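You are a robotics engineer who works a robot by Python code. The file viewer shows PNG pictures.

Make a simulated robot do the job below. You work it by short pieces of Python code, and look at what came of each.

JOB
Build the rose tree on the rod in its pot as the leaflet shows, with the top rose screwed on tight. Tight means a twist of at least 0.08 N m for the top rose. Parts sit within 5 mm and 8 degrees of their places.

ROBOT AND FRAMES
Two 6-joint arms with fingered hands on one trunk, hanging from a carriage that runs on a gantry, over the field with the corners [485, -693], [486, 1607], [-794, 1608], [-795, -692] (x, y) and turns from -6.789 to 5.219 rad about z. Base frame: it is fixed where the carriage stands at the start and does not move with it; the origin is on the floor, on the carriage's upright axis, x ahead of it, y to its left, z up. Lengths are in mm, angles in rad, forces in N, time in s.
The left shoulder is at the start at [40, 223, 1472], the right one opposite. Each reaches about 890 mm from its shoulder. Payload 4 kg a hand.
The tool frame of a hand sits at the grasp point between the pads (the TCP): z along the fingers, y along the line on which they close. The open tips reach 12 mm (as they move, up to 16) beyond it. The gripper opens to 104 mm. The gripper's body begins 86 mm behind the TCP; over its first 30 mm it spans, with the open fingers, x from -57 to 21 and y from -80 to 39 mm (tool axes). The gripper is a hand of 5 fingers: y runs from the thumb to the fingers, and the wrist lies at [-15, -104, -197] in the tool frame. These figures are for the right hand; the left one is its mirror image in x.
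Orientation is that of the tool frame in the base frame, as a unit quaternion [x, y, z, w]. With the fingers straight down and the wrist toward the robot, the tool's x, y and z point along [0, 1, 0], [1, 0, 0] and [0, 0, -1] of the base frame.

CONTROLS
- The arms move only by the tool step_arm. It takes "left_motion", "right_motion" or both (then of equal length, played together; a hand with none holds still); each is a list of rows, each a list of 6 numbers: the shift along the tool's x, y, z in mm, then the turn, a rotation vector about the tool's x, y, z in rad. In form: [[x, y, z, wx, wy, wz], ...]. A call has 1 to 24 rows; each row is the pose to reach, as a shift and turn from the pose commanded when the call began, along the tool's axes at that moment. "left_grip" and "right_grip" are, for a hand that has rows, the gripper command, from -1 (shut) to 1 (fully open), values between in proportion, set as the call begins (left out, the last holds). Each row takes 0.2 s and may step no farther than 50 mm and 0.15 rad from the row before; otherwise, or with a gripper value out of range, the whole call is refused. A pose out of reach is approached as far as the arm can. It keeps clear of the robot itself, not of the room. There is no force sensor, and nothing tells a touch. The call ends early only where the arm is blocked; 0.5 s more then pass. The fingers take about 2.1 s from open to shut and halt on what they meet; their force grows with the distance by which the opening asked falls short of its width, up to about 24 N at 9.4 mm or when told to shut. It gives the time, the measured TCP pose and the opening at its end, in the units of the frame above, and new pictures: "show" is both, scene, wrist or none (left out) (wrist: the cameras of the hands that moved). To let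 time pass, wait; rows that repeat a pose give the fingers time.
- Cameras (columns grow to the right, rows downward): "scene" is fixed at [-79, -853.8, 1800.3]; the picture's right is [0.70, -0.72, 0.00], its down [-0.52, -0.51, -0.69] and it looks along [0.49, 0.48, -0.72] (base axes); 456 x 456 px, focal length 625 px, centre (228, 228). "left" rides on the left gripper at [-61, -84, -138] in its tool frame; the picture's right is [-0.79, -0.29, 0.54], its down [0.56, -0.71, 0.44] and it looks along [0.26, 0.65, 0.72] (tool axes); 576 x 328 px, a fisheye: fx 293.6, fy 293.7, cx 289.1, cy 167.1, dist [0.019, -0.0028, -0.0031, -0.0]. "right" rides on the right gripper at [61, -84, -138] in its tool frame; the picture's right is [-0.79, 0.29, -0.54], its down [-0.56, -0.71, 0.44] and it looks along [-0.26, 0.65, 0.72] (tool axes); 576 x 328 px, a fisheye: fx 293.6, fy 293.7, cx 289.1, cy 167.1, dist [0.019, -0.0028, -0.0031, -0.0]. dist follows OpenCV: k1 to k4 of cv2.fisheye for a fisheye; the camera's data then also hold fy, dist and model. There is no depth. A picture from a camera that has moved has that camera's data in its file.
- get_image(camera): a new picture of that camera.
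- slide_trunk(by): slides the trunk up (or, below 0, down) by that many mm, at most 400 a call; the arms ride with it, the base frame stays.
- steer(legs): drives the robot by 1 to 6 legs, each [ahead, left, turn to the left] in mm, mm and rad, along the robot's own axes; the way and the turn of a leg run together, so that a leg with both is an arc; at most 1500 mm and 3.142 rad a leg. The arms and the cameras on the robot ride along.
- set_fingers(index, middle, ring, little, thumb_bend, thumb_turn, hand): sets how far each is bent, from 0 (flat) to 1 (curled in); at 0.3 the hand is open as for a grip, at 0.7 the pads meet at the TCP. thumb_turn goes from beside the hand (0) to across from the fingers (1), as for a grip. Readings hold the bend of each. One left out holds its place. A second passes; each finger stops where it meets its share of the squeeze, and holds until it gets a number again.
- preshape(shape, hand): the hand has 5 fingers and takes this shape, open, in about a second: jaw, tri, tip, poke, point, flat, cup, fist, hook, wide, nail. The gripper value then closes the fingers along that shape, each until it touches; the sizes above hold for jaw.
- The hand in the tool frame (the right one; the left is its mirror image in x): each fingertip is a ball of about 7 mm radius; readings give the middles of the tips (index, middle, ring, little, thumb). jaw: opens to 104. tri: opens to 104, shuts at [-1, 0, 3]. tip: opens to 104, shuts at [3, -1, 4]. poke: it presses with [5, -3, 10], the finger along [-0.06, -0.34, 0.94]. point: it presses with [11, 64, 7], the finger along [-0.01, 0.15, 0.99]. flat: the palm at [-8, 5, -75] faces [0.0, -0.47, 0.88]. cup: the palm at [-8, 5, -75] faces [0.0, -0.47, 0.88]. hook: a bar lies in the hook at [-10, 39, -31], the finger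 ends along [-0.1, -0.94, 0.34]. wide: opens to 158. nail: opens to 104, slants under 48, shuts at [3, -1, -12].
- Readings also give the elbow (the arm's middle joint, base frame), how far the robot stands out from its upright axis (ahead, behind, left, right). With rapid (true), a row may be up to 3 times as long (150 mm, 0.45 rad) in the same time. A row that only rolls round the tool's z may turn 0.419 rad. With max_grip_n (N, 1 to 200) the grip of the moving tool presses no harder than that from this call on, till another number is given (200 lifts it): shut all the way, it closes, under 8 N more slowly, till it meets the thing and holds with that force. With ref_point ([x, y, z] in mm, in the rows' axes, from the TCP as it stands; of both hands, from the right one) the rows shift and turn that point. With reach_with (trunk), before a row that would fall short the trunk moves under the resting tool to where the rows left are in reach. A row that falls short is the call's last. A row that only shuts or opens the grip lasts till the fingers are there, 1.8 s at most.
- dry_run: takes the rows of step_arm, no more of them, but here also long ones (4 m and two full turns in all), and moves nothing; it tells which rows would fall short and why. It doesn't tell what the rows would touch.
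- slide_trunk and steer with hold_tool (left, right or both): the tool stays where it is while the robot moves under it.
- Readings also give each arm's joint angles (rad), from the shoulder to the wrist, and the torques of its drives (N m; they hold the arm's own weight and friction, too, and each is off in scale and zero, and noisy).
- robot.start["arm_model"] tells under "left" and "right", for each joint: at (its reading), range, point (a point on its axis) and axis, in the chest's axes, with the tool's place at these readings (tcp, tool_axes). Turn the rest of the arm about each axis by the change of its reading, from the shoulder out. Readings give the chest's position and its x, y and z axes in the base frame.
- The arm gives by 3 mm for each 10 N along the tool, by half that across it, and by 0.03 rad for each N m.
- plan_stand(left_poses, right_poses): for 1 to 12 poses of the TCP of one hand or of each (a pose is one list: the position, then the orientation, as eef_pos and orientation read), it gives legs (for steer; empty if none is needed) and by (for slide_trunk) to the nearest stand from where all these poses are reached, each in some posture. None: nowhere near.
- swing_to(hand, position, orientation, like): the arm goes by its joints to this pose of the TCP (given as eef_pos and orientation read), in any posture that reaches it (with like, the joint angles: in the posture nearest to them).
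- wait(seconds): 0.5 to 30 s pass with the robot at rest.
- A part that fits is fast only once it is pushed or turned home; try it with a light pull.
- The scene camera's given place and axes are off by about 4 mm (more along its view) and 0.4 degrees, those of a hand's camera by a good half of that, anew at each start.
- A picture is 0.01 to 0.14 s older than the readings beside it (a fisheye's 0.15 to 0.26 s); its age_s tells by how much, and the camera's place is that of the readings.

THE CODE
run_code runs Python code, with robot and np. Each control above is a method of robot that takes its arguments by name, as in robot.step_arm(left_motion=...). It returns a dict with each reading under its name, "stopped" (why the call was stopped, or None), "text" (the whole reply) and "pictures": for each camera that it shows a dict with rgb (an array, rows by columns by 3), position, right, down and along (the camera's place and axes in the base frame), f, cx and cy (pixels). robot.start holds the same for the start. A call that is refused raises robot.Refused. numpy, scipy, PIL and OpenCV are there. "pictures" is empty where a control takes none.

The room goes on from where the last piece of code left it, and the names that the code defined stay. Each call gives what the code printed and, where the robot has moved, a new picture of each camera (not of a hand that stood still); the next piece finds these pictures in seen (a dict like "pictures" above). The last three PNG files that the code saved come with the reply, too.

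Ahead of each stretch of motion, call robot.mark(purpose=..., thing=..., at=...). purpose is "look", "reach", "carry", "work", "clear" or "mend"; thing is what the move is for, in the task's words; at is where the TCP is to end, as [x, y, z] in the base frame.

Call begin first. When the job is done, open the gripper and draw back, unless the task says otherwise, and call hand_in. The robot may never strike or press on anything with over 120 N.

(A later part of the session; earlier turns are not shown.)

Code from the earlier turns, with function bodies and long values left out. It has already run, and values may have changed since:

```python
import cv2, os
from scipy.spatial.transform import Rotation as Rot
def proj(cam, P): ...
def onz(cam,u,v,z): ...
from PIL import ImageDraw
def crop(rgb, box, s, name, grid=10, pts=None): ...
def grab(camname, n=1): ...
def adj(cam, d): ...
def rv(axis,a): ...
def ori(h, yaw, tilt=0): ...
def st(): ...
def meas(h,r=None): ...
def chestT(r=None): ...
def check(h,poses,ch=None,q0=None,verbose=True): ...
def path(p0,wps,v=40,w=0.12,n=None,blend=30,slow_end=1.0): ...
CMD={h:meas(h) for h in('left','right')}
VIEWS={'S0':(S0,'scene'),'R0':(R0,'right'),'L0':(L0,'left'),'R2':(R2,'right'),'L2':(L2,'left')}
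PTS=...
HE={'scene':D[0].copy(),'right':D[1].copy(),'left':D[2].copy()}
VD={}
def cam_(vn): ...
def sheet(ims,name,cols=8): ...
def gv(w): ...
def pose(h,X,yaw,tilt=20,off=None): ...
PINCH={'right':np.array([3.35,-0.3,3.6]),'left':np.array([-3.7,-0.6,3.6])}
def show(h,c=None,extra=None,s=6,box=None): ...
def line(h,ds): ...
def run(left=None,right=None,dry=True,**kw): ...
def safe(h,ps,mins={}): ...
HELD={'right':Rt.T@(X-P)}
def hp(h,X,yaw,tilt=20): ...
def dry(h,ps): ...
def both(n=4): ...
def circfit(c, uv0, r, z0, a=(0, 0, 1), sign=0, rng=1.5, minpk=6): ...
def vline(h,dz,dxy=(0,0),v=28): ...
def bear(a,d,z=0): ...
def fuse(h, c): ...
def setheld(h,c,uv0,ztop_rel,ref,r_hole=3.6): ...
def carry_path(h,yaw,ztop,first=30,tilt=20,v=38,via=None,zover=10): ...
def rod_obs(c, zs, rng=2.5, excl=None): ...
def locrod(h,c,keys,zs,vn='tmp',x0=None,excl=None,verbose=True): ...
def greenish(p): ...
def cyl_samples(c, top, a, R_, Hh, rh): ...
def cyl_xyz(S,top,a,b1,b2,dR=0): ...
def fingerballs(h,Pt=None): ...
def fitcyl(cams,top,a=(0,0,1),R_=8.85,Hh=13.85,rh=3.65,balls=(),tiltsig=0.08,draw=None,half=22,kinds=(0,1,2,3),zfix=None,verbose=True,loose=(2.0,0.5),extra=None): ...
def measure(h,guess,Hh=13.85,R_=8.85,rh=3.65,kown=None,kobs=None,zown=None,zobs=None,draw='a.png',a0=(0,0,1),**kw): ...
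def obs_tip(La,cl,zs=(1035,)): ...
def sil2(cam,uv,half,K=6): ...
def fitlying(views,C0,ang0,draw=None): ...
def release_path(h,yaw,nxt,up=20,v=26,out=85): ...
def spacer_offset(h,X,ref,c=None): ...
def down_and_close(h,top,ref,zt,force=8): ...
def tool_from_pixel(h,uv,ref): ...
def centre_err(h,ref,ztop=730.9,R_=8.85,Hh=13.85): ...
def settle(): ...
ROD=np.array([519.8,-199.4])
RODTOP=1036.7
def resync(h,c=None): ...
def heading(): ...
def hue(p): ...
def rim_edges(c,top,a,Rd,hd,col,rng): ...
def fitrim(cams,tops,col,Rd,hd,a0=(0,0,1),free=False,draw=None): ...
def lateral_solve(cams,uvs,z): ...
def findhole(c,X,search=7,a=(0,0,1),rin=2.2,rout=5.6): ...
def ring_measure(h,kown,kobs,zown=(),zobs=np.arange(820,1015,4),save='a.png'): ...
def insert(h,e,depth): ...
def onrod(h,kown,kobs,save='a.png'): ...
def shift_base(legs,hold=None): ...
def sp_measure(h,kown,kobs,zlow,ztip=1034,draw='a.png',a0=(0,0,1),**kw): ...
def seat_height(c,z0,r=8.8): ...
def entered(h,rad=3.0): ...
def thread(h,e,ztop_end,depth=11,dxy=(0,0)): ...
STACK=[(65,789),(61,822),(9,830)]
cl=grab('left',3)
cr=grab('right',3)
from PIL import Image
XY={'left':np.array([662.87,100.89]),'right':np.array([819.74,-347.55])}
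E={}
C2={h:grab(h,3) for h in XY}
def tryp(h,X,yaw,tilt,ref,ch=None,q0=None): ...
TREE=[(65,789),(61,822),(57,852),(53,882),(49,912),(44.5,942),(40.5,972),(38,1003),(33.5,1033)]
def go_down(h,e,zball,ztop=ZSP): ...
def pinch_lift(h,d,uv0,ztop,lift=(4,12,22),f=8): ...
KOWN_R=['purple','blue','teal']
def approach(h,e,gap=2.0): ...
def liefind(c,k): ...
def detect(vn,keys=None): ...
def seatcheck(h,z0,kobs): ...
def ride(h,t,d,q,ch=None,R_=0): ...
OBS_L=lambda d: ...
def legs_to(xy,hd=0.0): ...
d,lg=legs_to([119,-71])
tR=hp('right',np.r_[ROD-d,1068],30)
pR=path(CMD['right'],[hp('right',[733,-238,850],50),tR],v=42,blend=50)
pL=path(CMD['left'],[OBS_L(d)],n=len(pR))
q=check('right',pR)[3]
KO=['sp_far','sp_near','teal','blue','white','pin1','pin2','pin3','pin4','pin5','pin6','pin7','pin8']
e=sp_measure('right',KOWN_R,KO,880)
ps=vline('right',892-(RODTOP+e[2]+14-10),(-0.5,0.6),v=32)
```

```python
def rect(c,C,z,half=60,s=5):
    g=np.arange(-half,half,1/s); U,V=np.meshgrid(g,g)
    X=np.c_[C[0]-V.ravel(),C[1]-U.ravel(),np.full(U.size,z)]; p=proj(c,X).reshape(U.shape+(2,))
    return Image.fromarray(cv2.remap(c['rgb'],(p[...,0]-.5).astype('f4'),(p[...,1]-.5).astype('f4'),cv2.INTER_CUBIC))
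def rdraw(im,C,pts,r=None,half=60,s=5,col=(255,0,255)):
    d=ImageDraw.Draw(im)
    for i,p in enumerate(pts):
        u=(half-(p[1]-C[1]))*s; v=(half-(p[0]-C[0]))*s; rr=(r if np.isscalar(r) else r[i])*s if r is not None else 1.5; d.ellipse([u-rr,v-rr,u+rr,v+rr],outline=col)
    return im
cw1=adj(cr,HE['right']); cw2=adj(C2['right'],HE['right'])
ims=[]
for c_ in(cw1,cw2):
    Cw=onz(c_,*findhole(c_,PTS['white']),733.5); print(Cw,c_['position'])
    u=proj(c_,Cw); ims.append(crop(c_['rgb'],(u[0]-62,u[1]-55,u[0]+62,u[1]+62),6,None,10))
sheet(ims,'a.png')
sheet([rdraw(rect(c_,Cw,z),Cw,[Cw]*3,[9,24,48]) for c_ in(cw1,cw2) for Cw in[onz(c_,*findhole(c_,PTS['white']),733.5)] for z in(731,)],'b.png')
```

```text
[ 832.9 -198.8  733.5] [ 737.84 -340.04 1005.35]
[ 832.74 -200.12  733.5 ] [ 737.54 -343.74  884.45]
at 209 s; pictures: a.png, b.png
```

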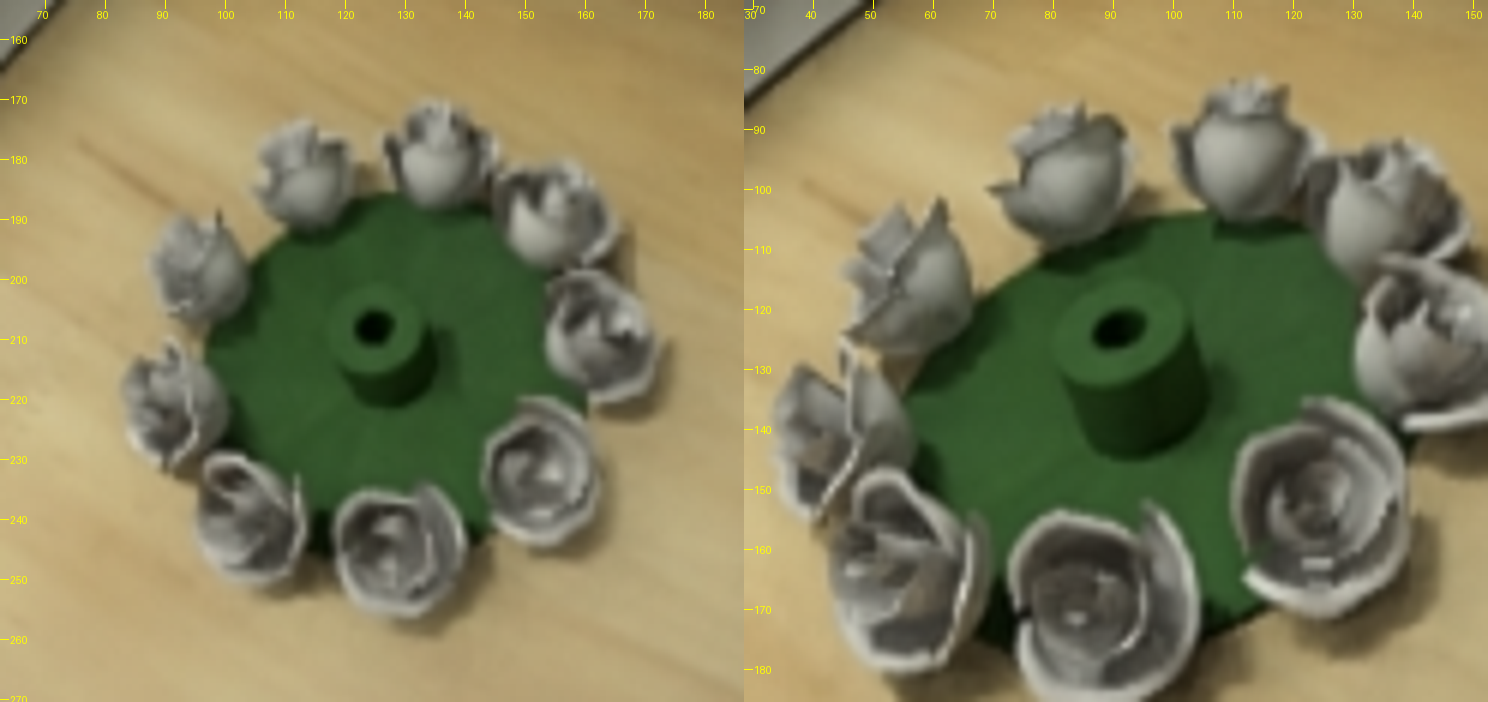

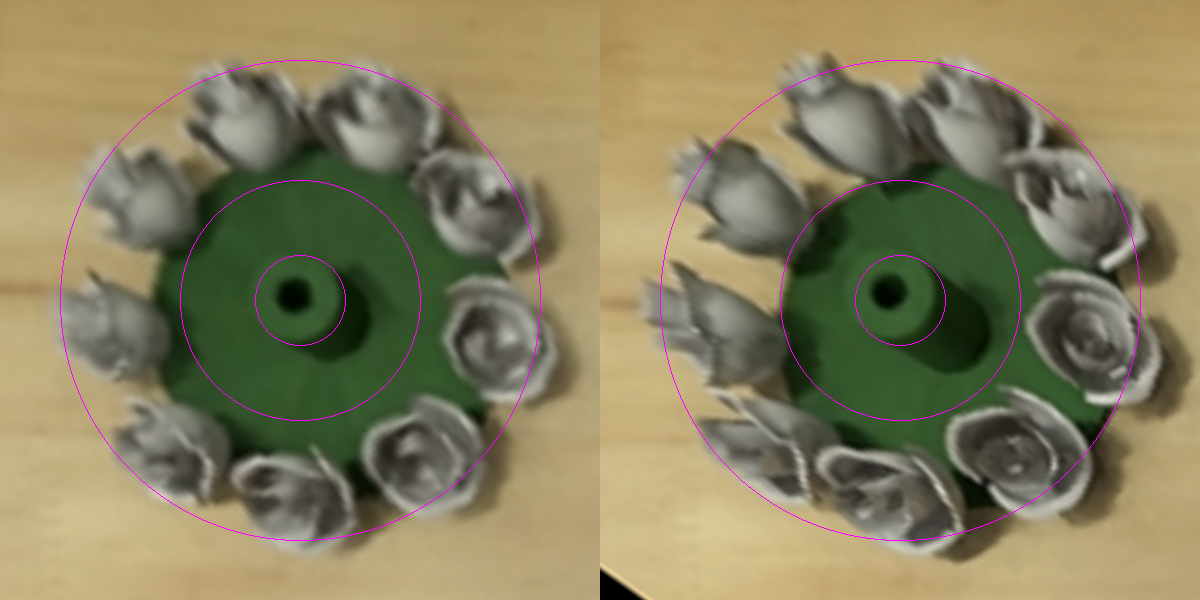

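```python
VIEWS['L31']=(grab('left',4),'left'); VD['L31']=np.zeros(6); VIEWS['R33']=(grab('right',4),'right'); VD['R33']=np.zeros(6)
VIEWS['Lc']=(cl,'left'); VD['Lc']=np.zeros(6); VIEWS['Lc2']=(C2['left'],'left'); VD['Lc2']=np.zeros(6)
best={}
for k in('pink','purple','blue','teal'):
    L=[]
    for vn in VIEWS:
        if vn in('tmp','tmpl','own','obs') or vn[0]=='S': continue
        c_=cam_(vn); v=c_['position']-PTS[k]; u=proj(c_,PTS[k])
        if -v@c_['along']>0 and 25<u[0]<551 and 25<u[1]<305: L.append((vn,round(np.degrees(np.arccos(v[2]/np.linalg.norm(v)))),round(np.linalg.norm(v))))
    L.sort(key=lambda t:t[2]*(1+t[1]/40)); best[k]=L[:4]; print(k,L[:6])
for nm,ks in(('a.png',('pink','purple')),('b.png',('blue','teal'))):
    W=Image.new('RGB',(1600,800))
    for i,k in enumerate(ks):
        for j,(vn,_,_) in enumerate(best[k]): W.paste(rdraw(rect(cam_(vn),PTS[k],731,50,4),PTS[k],[PTS[k]]*2,[9,30],50,4),(400*j,400*i))
    W.save(nm)
```

```text
pink [('L4', 57, 272), ('L5', 57, 274), ('L3', 51, 297), ('L2', 35, 445), ('R33', 59, 612), ('R21', 59, 863)]
purple [('L4', 49, 227), ('L5', 49, 227), ('L3', 43, 257), ('L2', 23, 396), ('R33', 47, 455), ('R30', 61, 516)]
blue [('L0', 8, 351), ('Lc2', 48, 222), ('Lc', 31, 315), ('L10', 17, 450), ('L31', 16, 481), ('R33', 39, 400)]
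teal [('R33', 28, 353), ('L10', 19, 455), ('L31', 20, 491), ('L21', 19, 523), ('R10', 61, 354), ('L2', 40, 472)]
at 209 s; pictures: a.png, b.png
```

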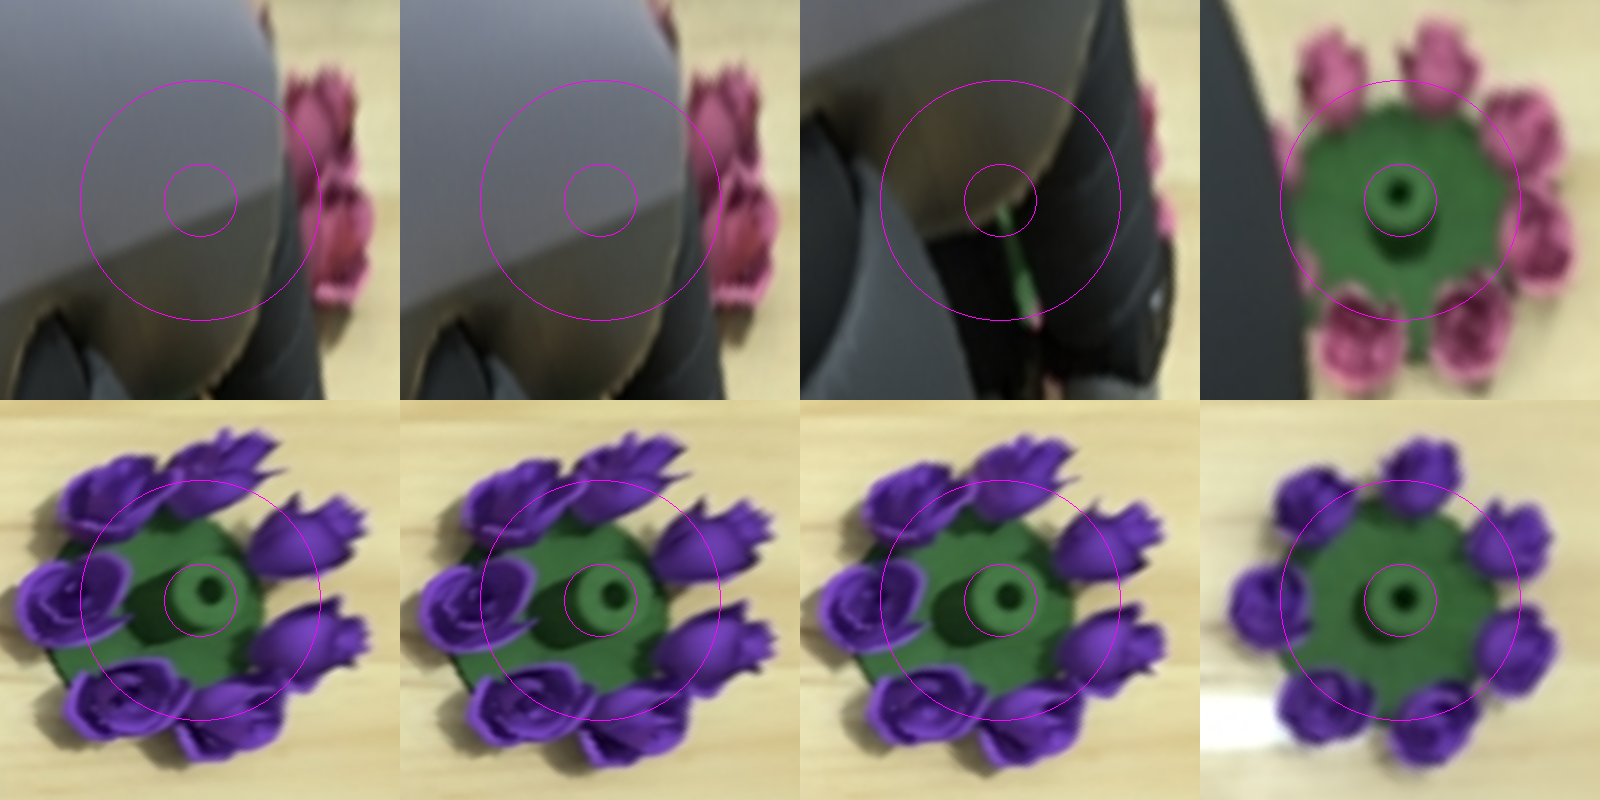

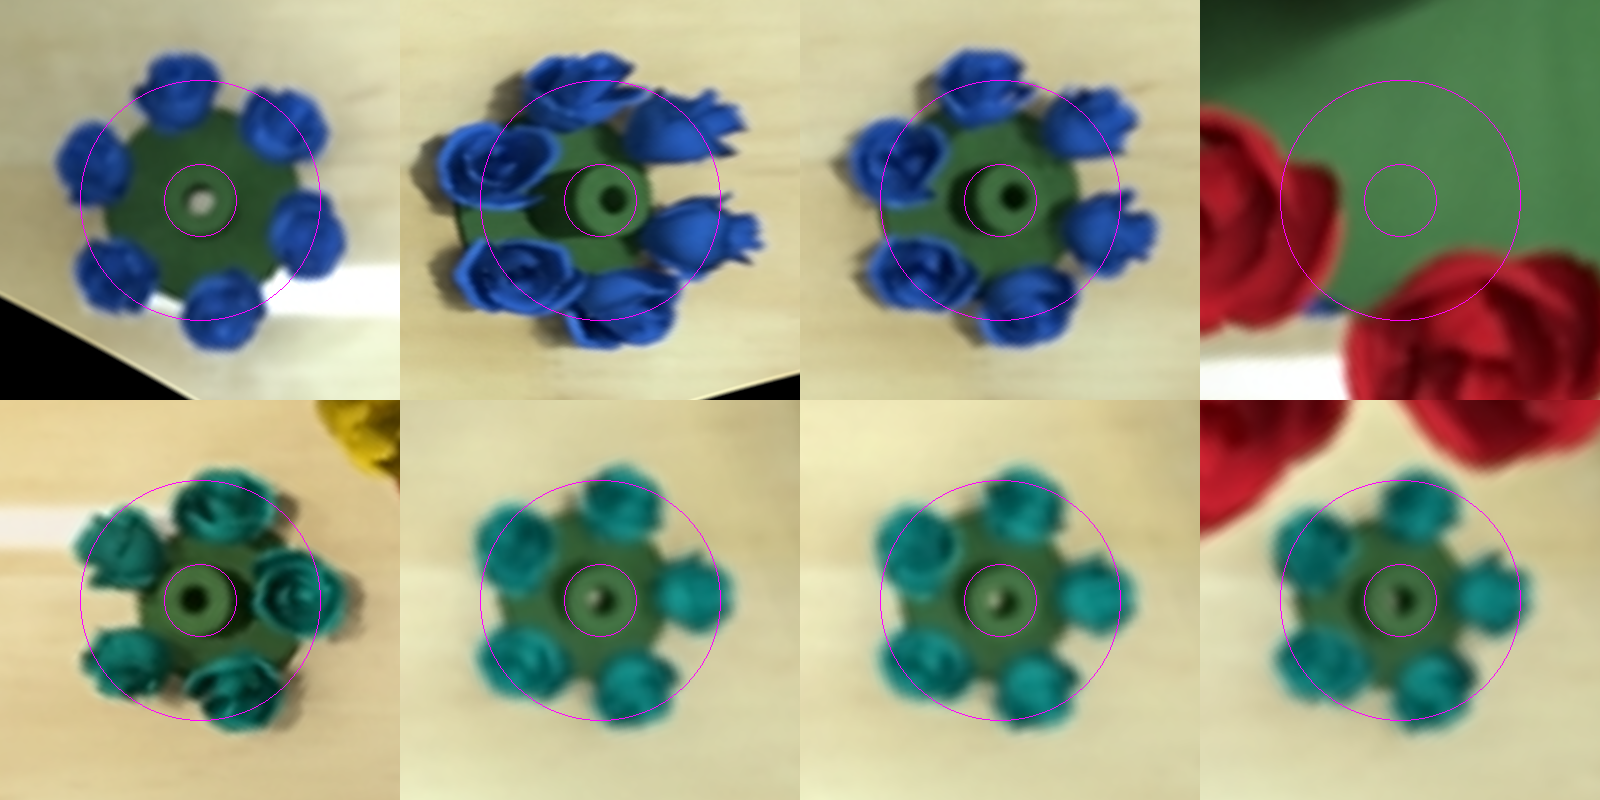

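```python
STACK[:]=TREE[:4]+[(9,889)]
d,lg=legs_to([333,-71]); Xw=PTS['white']; Xp=PTS['pink']
tR=pose('right',np.r_[Xw[:2]-d+[0,-6],880],16); tL=pose('left',np.r_[Xp[:2]-d,850],-33)
P,Rt=CMD['right']
pR=path(CMD['right'],[(P+[0,0,8],Rt),(P+bear(-60,30,16),Rt),(P+bear(-50,80,18),Rt),pose('right',[612,-235,895],18),tR],v=24,blend=10); n=max(len(pR),10)
pR=path(CMD['right'],[(P+[0,0,8],Rt),(P+bear(-60,30,16),Rt),(P+bear(-50,80,18),Rt),pose('right',[612,-235,895],18),tR],n=n,blend=10); pL=path(CMD['left'],[tL],n=n)
q=check('right',pR)[3]; print(n,ride('right',tR,d,q),dry('right',pR)); q=check('left',pL)[3]; print(ride('left',tL,d,q),dry('left',pL))
t=tryp('right',np.r_[Xw[:2],732],16,20,PINCH['right'],(chestT()[0]+np.r_[d,0],chestT()[1])); print(t)
```

```text
right n 10 ikerr 0.0 margin 0.31 dq 0.07 {'rod': 2, 'stack': 27, 'table': 177, 'leaflet': 203, 'wall': 265} q [ 0.12 -0.09  1.57  0.4  -1.15 -0.24]
10 {'rod': 2, 'stack': 27, 'table': 177, 'leaflet': 109, 'wall': 54} every row is in reach
left n 10 ikerr 0.0 margin 0.18 dq 0.12 {'rod': 223, 'stack': 246, 'table': 147, 'leaflet': 257, 'wall': 278} q [-0.31  0.58  1.77  1.2  -1.03 -0.58]
{'rod': 420, 'stack': 366, 'table': 147, 'leaflet': 112, 'wall': 218} every row is in reach
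(np.float64(0.0005411800840490604), np.float64(0.34352815389298325), {'rod': np.float64(36.65997655294677), 'stack': np.float64(104.72460495826834), 'table': np.float64(29.181494355733207), 'leaflet': np.float64(128.41555979171432), 'wall': np.float64(54.43894817459454)}, array([ 0.29, -0.06,  0.88,  0.64, -0.68, -0.56]))
at 209 s; pictures: scene
```

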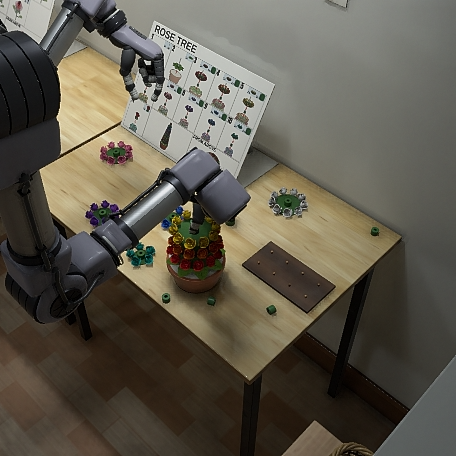

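```python
for sx,yw_ in((333,16),(365,41)):
    d,lg=legs_to([sx,-71])
    tR=pose('right',np.r_[Xw[:2]-d+[0,-55],885],yw_); tL=pose('left',np.r_[Xp[:2]-d,850],-33)
    wp=[(P+[0,0,8],Rt),(P+bear(-60,30,16),Rt),(P+bear(-55,70,18),Rt),tR]
    pR=path(CMD['right'],wp,n=10,blend=10); pL=path(CMD['left'],[tL],n=10)
    q=check('right',pR)[3]; print(ride('right',tR,d,q),dry('right',pR)); q=check('left',pL)[3]; print(ride('left',tL,d,q),dry('left',pL),dry('left',[pose('left',np.r_[Xp[:2]-d,730],-33)]))
    t=tryp('right',np.r_[Xw[:2],732],yw_,20,PINCH['right'],(chestT()[0]+np.r_[d,0],chestT()[1])); print(t[1],{k:round(v) for k,v in t[2].items()},t[3])
```

```text
right n 10 ikerr 0.0 margin 0.34 dq 0.05 {'rod': 16, 'stack': 32, 'table': 182, 'leaflet': 235, 'wall': 265} q [ 0.11  0.04  1.59  0.53 -1.16 -0.23]
{'rod': 45, 'stack': 51, 'table': 182, 'leaflet': 158, 'wall': 54} every row is in reach
left n 10 ikerr 0.0 margin 0.18 dq 0.12 {'rod': 223, 'stack': 246, 'table': 147, 'leaflet': 257, 'wall': 278} q [-0.31  0.58  1.77  1.2  -1.03 -0.58]
{'rod': 420, 'stack': 366, 'table': 147, 'leaflet': 112, 'wall': 218} every row is in reach every row is in reach
0.34352815389298325 {'rod': 37, 'stack': 105, 'table': 29, 'leaflet': 128, 'wall': 54} [ 0.29 -0.06  0.88  0.64 -0.68 -0.56]
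right n 10 ikerr 0.0 margin 0.34 dq 0.07 {'rod': 15, 'stack': 32, 'table': 182, 'leaflet': 253, 'wall': 276} q [ 0.18  0.11  1.54  0.77 -1.41 -0.61]
{'rod': 75, 'stack': 45, 'table': 182, 'leaflet': 145, 'wall': 33} every row is in reach
left n 10 ikerr 0.0 margin 0.18 dq 0.13 {'rod': 223, 'stack': 245, 'table': 147, 'leaflet': 259, 'wall': 280} q [-0.42  0.63  1.84  1.23 -0.95 -0.58]
{'rod': 420, 'stack': 366, 'table': 147, 'leaflet': 112, 'wall': 218} every row is in reach every row is in reach
0.39272335607403974 {'rod': 76, 'stack': 148, 'table': 29, 'leaflet': 115, 'wall': 33} [ 0.39 -0.01  0.74  0.81 -0.96 -1.02]
at 209 s; pictures: scene
```

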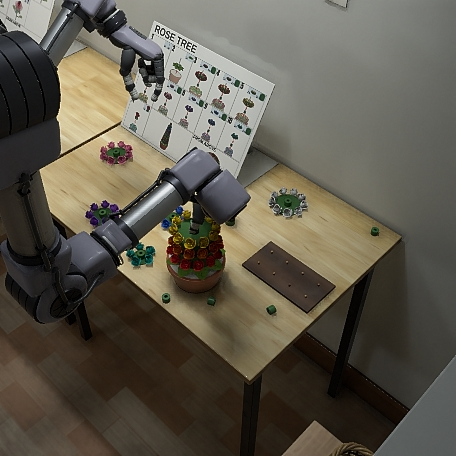

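```python
d,lg=legs_to([333,-71])
tR=pose('right',np.r_[Xw[:2]-d+[0,-55],885],16); tL=pose('left',np.r_[Xp[:2]-d,850],-33)
wp=[(P+[0,0,8],Rt),(P+bear(-60,30,16),Rt),(P+bear(-55,70,18),Rt),tR]
pR=path(CMD['right'],wp,n=10,blend=10); pL=path(CMD['left'],[tL],n=10)
r=run(left=pL,right=pR,left_grip=gv(90))
robot.mark(purpose='reach',thing='white rose ring and pink rose ring',at=[833,-198,732])
shift_base(lg)
cr=grab('right',4); cl=grab('left',4); ims=[]
for h,c,k in(('right',cr,'white'),('left',cl,'pink')):
    P,Rt,cc=fuse(h,c); u=findhole(cc,PTS[k]); XY[h]=onz(cc,*u,733.5)[:2]; print(k,XY[h],P+Rt@PINCH[h])
    ims.append(rdraw(rect(cc,XY[h],730),XY[h],[XY[h]]+[XY[h]+bear(a,R_,0)[:2] for a,R_ in ([(18.5+40*i,39.5) for i in range(9)] if k=='white' else [(-16.5+45*i,35.7) for i in range(8)])],10))
sheet(ims,'a.png'); print(st()['left_fingertips'],st()['left_gripper_width'])
```

```text
left pos [444.7 249.5 853.4] meas-cmd [-1.53 -0.46  1.21] rot mrad [-0.03 12.65  1.5 ] w 92.2 tips [-9.4, 51.0, 4.4] [0.4, -53.3, 2.8]
right pos [ 623.9 -256.1  886.7] meas-cmd [-0.15  0.28 -0.49] rot mrad [-0.44  3.37  3.91] w 26.1 tips [7.0, 19.2, 3.8] [0.2, -23.1, 3.5]
t 211.7 stopped None chest [122.1, -71.0, 1422.3]
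steer None [332.7, -70.0, 1422.9] 0.0044 []
left pos [654.9 248.8 852.6] meas-cmd [-0.61 -0.41 -0.68] rot mrad [-1.47 11.87  1.83] w 92.2 tips [-9.4, 51.0, 4.4] [0.4, -53.3, 2.8]
right pos [ 836.2 -254.5  886.9] meas-cmd [-0.28 -0.38 -0.22] rot mrad [-1.84  1.52  3.19] w 26.1 tips [7.0, 19.2, 3.8] [1.2, -23.0, 3.2]
t 214.1 stopped None chest [333.0, -70.0, 1422.8]
white [ 833.66 -198.69] [ 834.67 -250.72  884.93]
pink [655.12 247.51] [652.77 246.46 851.13]
[[-9.4, 51.0, 4.4], [10.0, -3.4, -47.4], [25.8, -6.6, -55.1], [42.3, -9.4, -62.2], [0.4, -53.3, 2.8]] 92.2
at 214 s; pictures: scene, right, left, a.png
```

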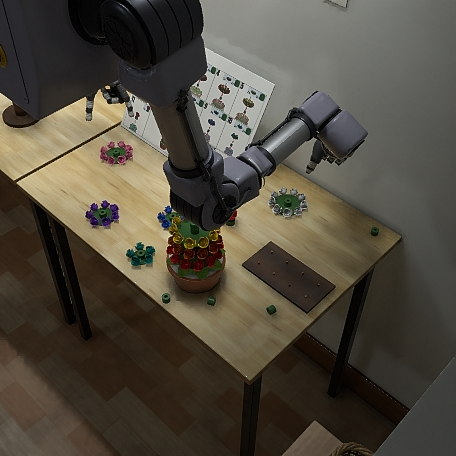

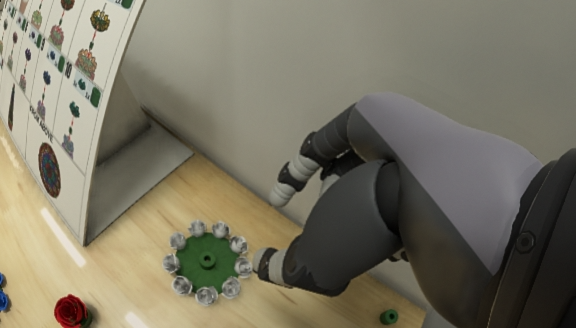

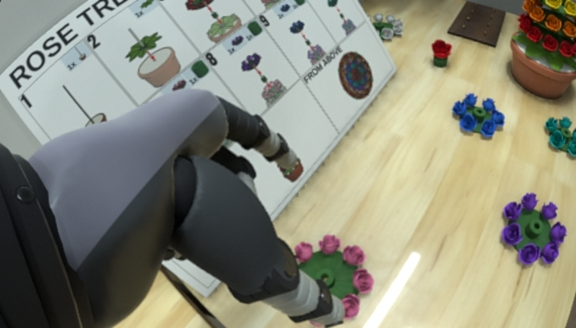

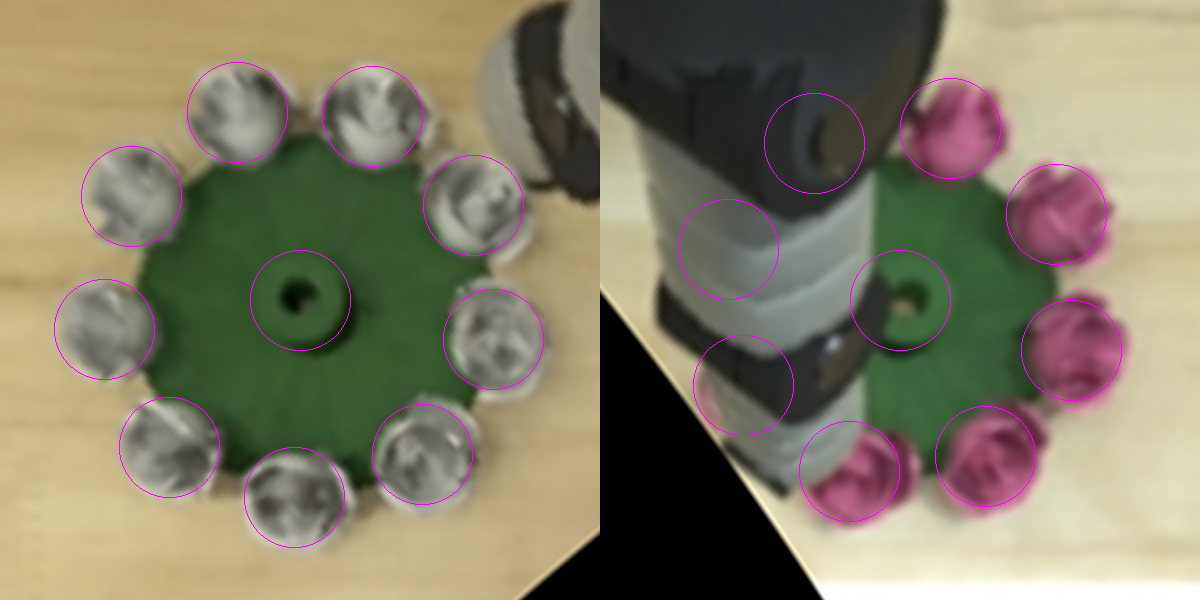

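```python
def ori_line(h,phi,tilt,idx,thb):
    R_=ori(h,phi,tilt); v=R_@(np.array(idx,float)-thb); v/=np.linalg.norm(v)
    b=np.degrees(np.arctan2(v[1],v[0])); R_=ori(h,phi+(phi-b),tilt); v=R_@(np.array(idx,float)-thb); v/=np.linalg.norm(v)
    w=bear(phi,1,0); ax=np.cross(v,w); return Rot.from_rotvec(ax).as_matrix()@R_
IDX,THB=np.array([-9,43,4.6]),np.array([0.3,-45,3.0]); MID=(IDX+THB)/2
RP=ori_line('left',-39,20,IDX,THB); print(RP@(IDX-THB),np.degrees(np.arctan2(RP[1,1],RP[0,1])))
XY['left']=np.array([655.0,246.9])
pL=path(CMD['left'],[(np.r_[XY['left'],755]-RP@MID,RP)],n=7)
pR=path(CMD['right'],[pose('right',np.r_[XY['right'],790],16),pose('right',np.r_[XY['right'],753],16)],n=7)
safe('left',pL); safe('right',pR)
r=run(left=pL,right=pR,right_grip=gv(23)); settle()
cr=grab('right',4); cl=grab('left',4); print(st()['right_gripper_width'],st()['right_fingertips'])
sheet([show('right',cr,None,s=4,box=(190,150,350,310)),show('left',cl,None,s=3,box=(200,115,420,328))],'a.png')
```

```text
[ 68.78 -55.7    0.  ] -32.97497065841346
left n 7 ikerr 0.0 margin 0.77 dq 0.08 {'rod': 448, 'stack': 388, 'table': 53, 'leaflet': 61, 'wall': 215} q [-0.15  0.41  1.37  1.18 -1.02 -0.88]
right n 7 ikerr 0.0 margin 0.33 dq 0.12 {'rod': 31, 'stack': 109, 'table': 50, 'leaflet': 117, 'wall': 53} q [ 0.24 -0.06  1.02  0.58 -0.76 -0.48]
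left pos [656.4 251.6 757.2] meas-cmd [-2.4   0.75  0.13] rot mrad [-3.14 12.05  2.78] w 92.2 tips [-9.4, 51.0, 4.4] [0.4, -53.3, 2.8]
right pos [ 833.2 -203.3  754. ] meas-cmd [-2.26 -1.2  -1.19] rot mrad [-1.84  1.52  4.89] w 23.2 tips [7.3, 17.9, 4.3] [-0.5, -19.3, 3.9]
t 216.4 stopped None chest [333.1, -70.0, 1422.8]
23.2 [[7.3, 17.9, 4.3], [-9.9, -4.4, -46.9], [-26.0, -7.5, -55.2], [-41.9, -9.5, -61.9], [-0.5, -19.3, 3.9]]
at 217 s; pictures: scene, right, left, a.png
```

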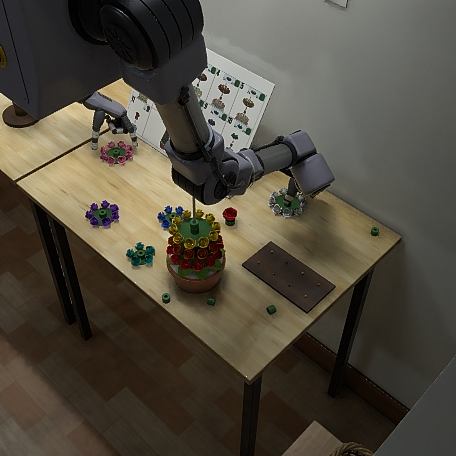

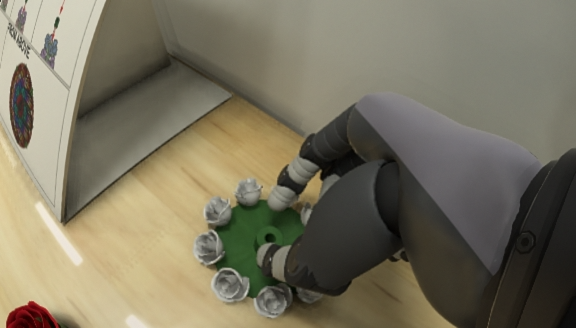

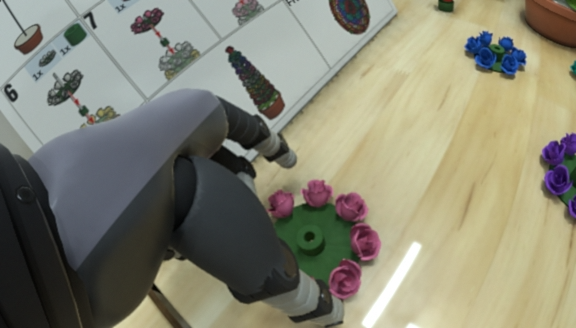

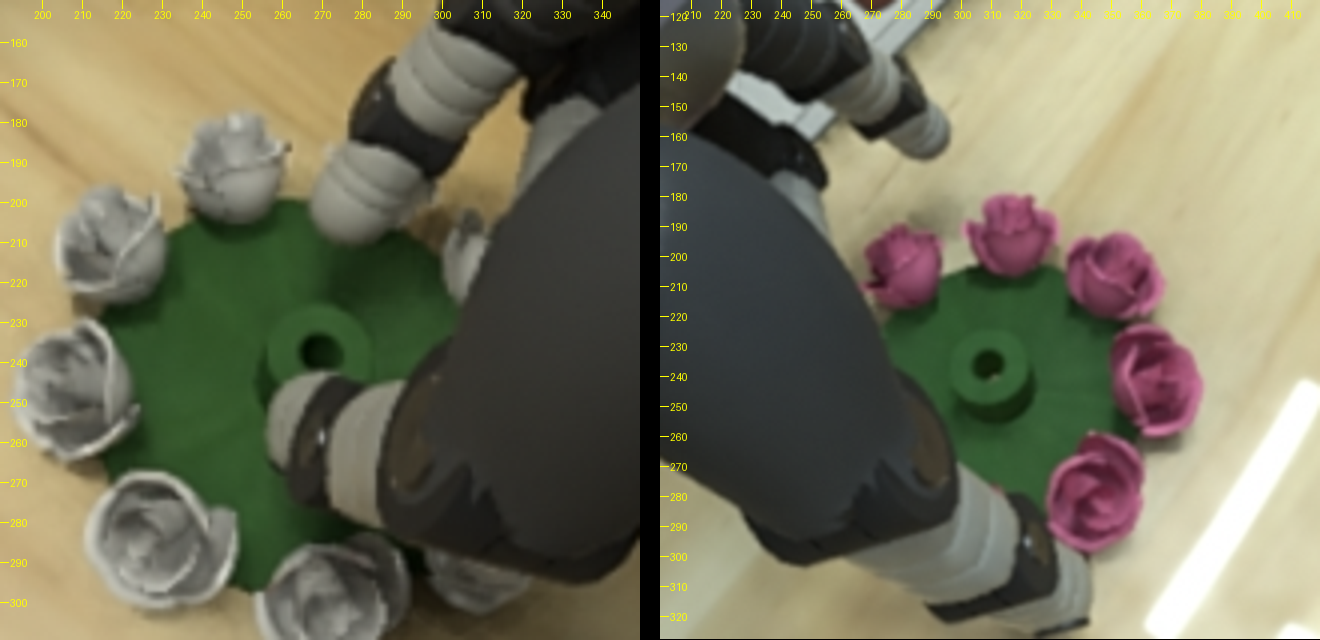

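```python
ps={}
for h,c,uv0,ref,zb in(('right',cr,(270.5,238.3),PINCH['right'],732.5),('left',cl,(309.6,237),MID,730.0)):
    P,Rt,cc=fuse(h,c); uv,rr=circfit(cc,uv0,3.6,733.5,sign=1); X=onz(cc,*uv,733.5); n=P+Rt@ref; d=np.r_[(X-n)[:2],zb-n[2]]; print(h,uv,rr,X,d)
    ps[h]=line(h,[d*[1,1,.3],d*[1,1,.65],d*[1,1,.9],d]); XY[h]=X[:2]
r=run(left=ps['left'],right=ps['right']); settle()
cr=grab('right',4); cl=grab('left',4)
for h,c,uv0,ref in(('right',cr,(274.3,225),PINCH['right']),('left',cl,(302,222),MID)):
    P,Rt,cc=fuse(h,c); uv,rr=circfit(cc,findhole(cc,np.r_[XY[h],733.5]),3.6,733.5,sign=1); X=onz(cc,*uv,733.5); n=P+Rt@ref; print(h,uv,X,n,X-n,st()[h+'_gripper_width'],st()[h+'_fingertips'][::4]); E[h]=X-n
sheet([show('right',cr,None,s=4,box=(190,150,350,310)),show('left',cl,None,s=3,box=(200,115,420,328))],'a.png')
```

```text
right [270.4 238.4] 3.5039564713488573 [ 833.15 -199.29  733.5 ] [  0.85  -0.64 -19.84]
left [309.39 236.62] 3.476670561168133 [654.86 245.81 733.5 ] [  1.37  -0.77 -25.26]
left pos [658.8 250.  731.1] meas-cmd [-1.37 -0.08 -0.71] rot mrad [-4.4  13.63  0.9 ] w 92.2 tips [-9.4, 51.0, 4.4] [0.4, -53.3, 2.8]
right pos [ 833.2 -202.5  734.1] meas-cmd [-3.11  0.24 -1.25] rot mrad [ 1.31 -0.85  4.33] w 22.1 tips [7.0, 15.7, 3.4] [-0.5, -17.9, 2.9]
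t 218.2 stopped None chest [333.1, -69.9, 1422.9]
right [278.36 226.36] [ 833.78 -200.82  733.5 ] [ 832.81 -198.92  732.74] [ 0.96 -1.9   0.76] 22.1 [[7.0, 15.7, 3.4], [0.2, -18.3, 3.5]]
left [303.79 222.02] [653.79 246.51 733.5 ] [654.77 246.29 728.63] [-0.98  0.22  4.87] 92.2 [[-9.4, 51.0, 4.4], [0.4, -53.3, 2.8]]
at 219 s; pictures: scene, right, left, a.png
```

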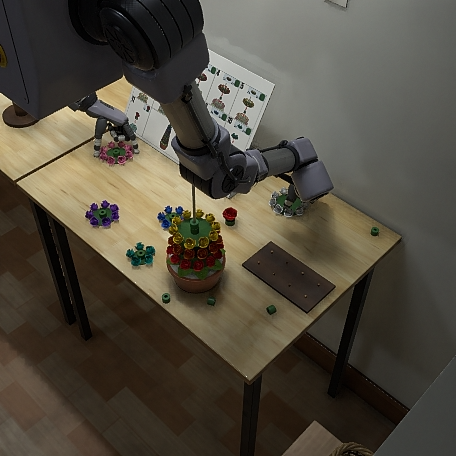

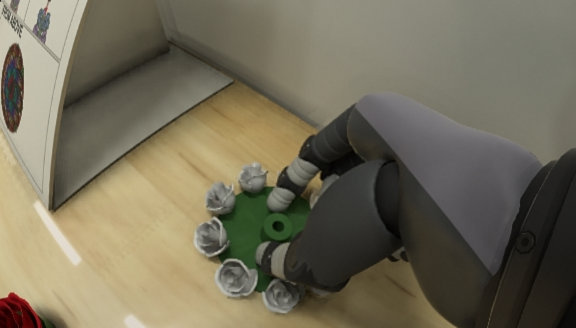

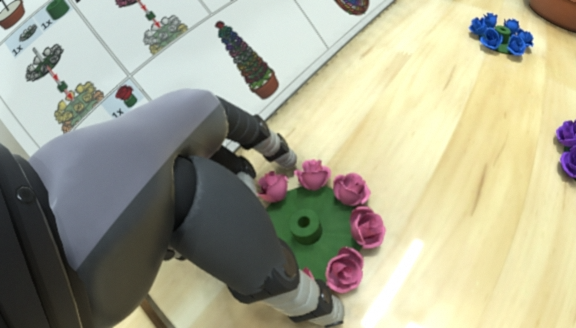

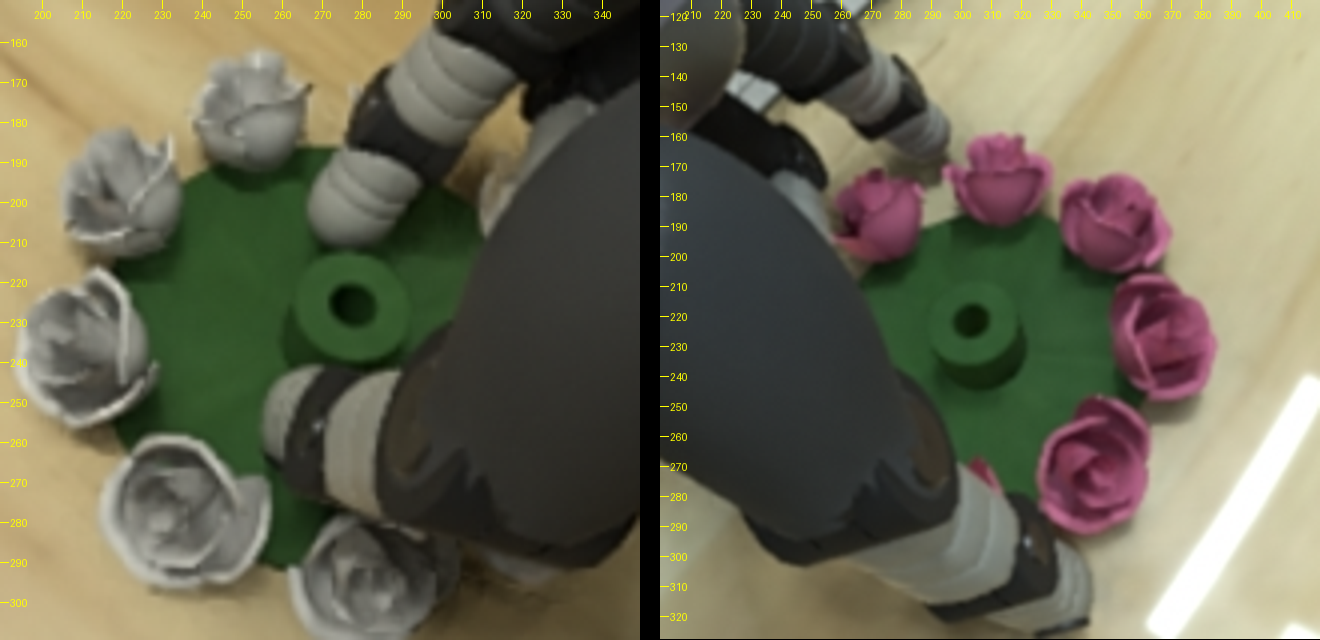

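```python
cl0=cl
dR=np.array([0.9,-1.8,0.3]); dL=np.array([-0.6,0.1,0.3])
r=run(left=line('left',[dL]),right=line('right',[dR]),left_grip=-1,max_grip_n=8); settle(); settle()
cr=grab('right',4); cl=grab('left',4)
for h,c,uv0,ref in(('right',cr,(274.3,225),PINCH['right']),('left',cl,(302,222),MID)):
    P,Rt,cc=fuse(h,c); uv,rr=circfit(cc,findhole(cc,np.r_[XY[h],733.5]),3.6,733.5,sign=1); X=onz(cc,*uv,733.5); n=P+Rt@ref; print(h,uv,X,n,X-n,st()[h+'_gripper_width'],st()[h+'_fingertips'][::4]); E[h]=X-n
sheet([show('right',cr,None,s=4,box=(190,150,350,310)),show('left',cl,None,s=3,box=(200,115,420,328))],'a.png')
```

```text
left pos [658.6 249.8 733.3] meas-cmd [-0.97 -0.38  1.19] rot mrad [-1.41 12.99  2.47] w 81.2 tips [-10.1, 44.2, 4.4] [0.1, -47.4, 2.4]
right pos [ 836.1 -205.9  736.1] meas-cmd [-1.11 -1.36  0.45] rot mrad [0.01 0.12 6.19] w 23.0 tips [7.6, 19.3, 4.3] [0.3, -18.8, 3.9]
t 219.5 stopped None chest [333.2, -70.0, 1422.8]
right [282.49 226.16] [ 837.07 -205.07  733.5 ] [ 833.4  -201.52  734.49] [ 3.67 -3.54 -0.99] 23.2 [[7.2, 17.8, 3.8], [-0.9, -19.8, 2.5]]
left [302.07 221.73] [656.69 246.14 733.5 ] [655.66 246.16 730.99] [ 1.03 -0.02  2.51] 74.1 [[-9.4, 39.8, 4.5], [-0.3, -45.6, 2.9]]
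at 221 s; pictures: scene, left, a.png
```

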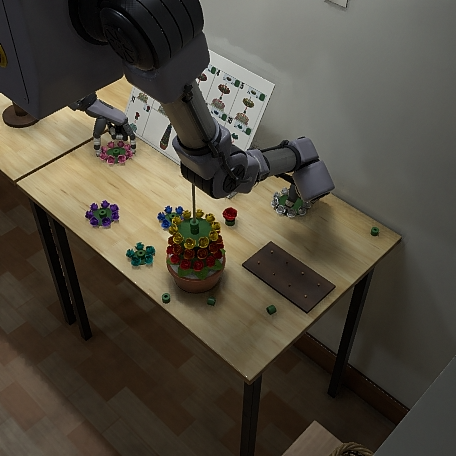

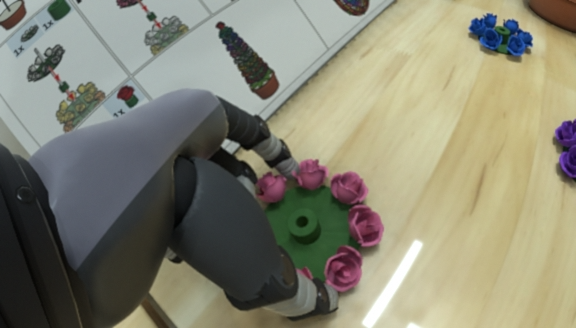

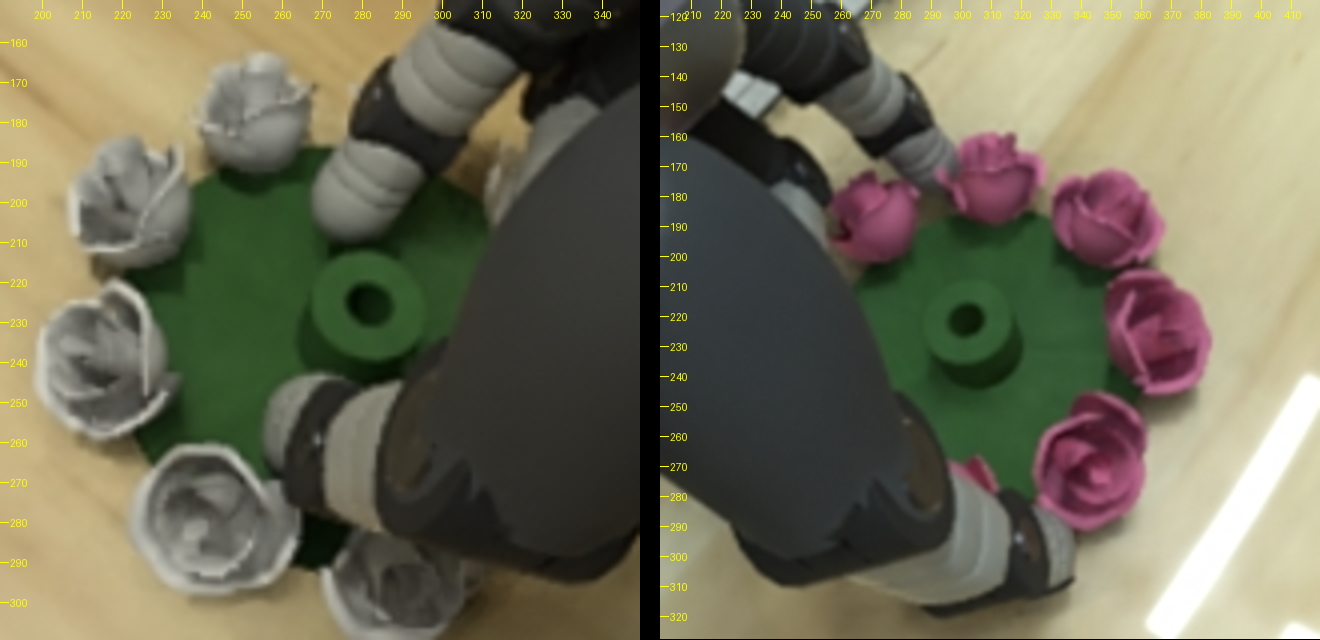

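```python
robot.mark(purpose='mend',thing='white rose ring',at=[837,-205,732])
P,Rt,cc=fuse('right',cr); zt=(P+Rt@PINCH['right'])[2]+1.0
dR=onz(cc,282.5,226.16,zt)-onz(cc,274.3,225,zt); dR[2]=-0.3; print(dR)
r=run(right=line('right',[[0,0,0],[0,0,0],dR*0.5,dR]),right_grip=gv(19)); settle()
cr2=grab('right',4); P,Rt,cc=fuse('right',cr2); uv,rr=circfit(cc,findhole(cc,onz(cc,276,225,733.5)),3.6,733.5,sign=1); print(uv,onz(cc,*uv,733.5),P+Rt@PINCH['right'],st()['right_gripper_width'],st()['right_fingertips'][::4])
sheet([show('right',c_,None,s=4,box=(190,150,350,310)) for c_ in(cr,cr2)],'a.png')
```

```text
[ 2.6  -4.19 -0.3 ]
right pos [ 837.3 -209.   736.8] meas-cmd [-2.51 -0.27  1.45] rot mrad [-1.56  1.31  6.47] w 13.5 tips [7.3, 11.8, 4.3] [-0.9, -16.8, 1.9]
t 222.1 stopped None chest [333.1, -70.0, 1422.8]
[285.35 228.13] [ 838.6  -211.63  733.5 ] [ 835.45 -205.92  733.47] 15.5 [[7.4, 12.4, 4.4], [0.5, -15.4, 2.6]]
at 223 s; pictures: scene, right, a.png
```

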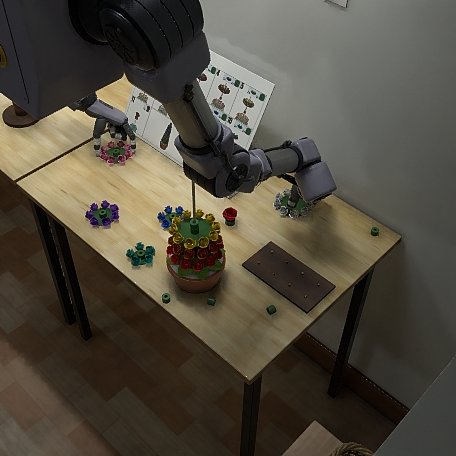

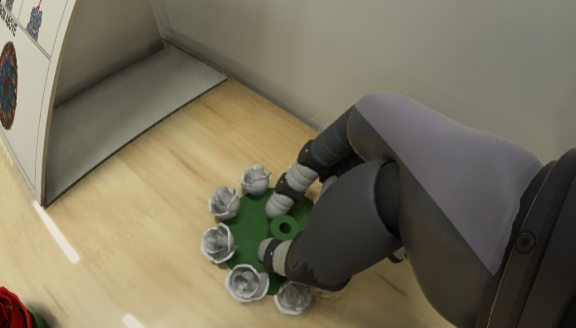

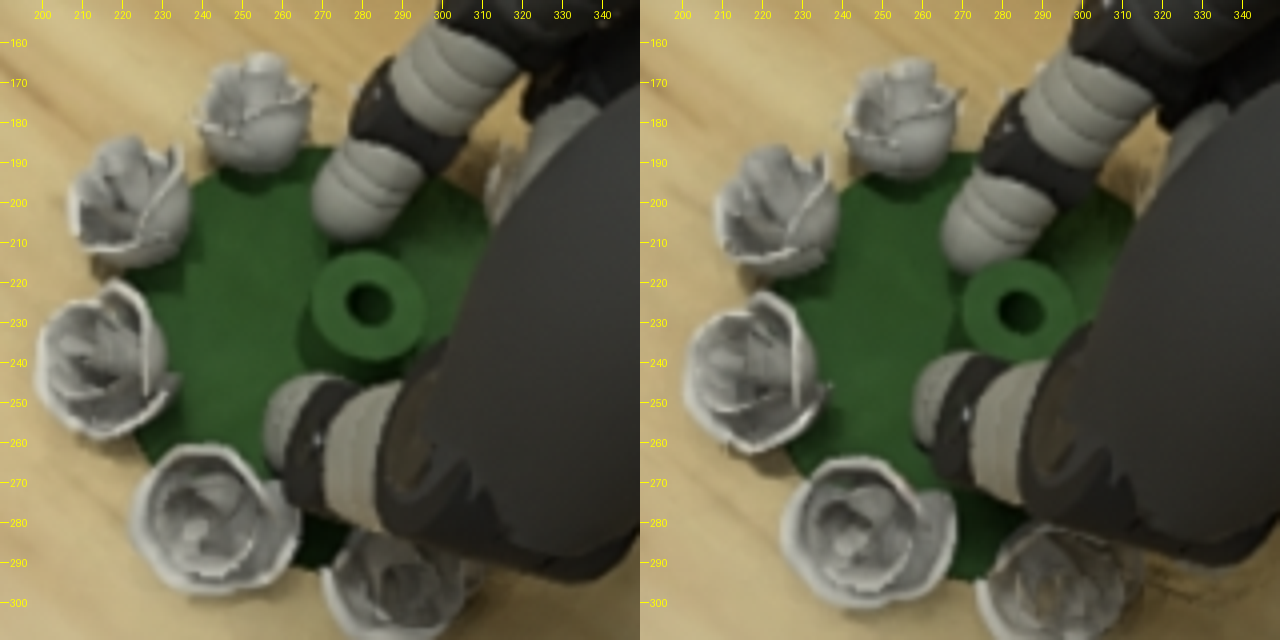

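```python
def fitroses(c,C,n,R_,a0,col,z=730,rng=20):
    im=np.array(rect(c,C,z,60,4)).astype(float); h_,s_,v_=hue(im.reshape(-1,3))
    return im
Cw=onz(cc,*uv,733.5)
ims=[rdraw(rect(cc,Cw,730),Cw,[Cw[:2]]+[Cw[:2]+bear(a0+40*i,39.5,0)[:2] for i in range(9)],10) for a0 in(18.5,24.5,)]
sheet(ims,'a.png')
```

```text
at 223 s; pictures: a.png
```

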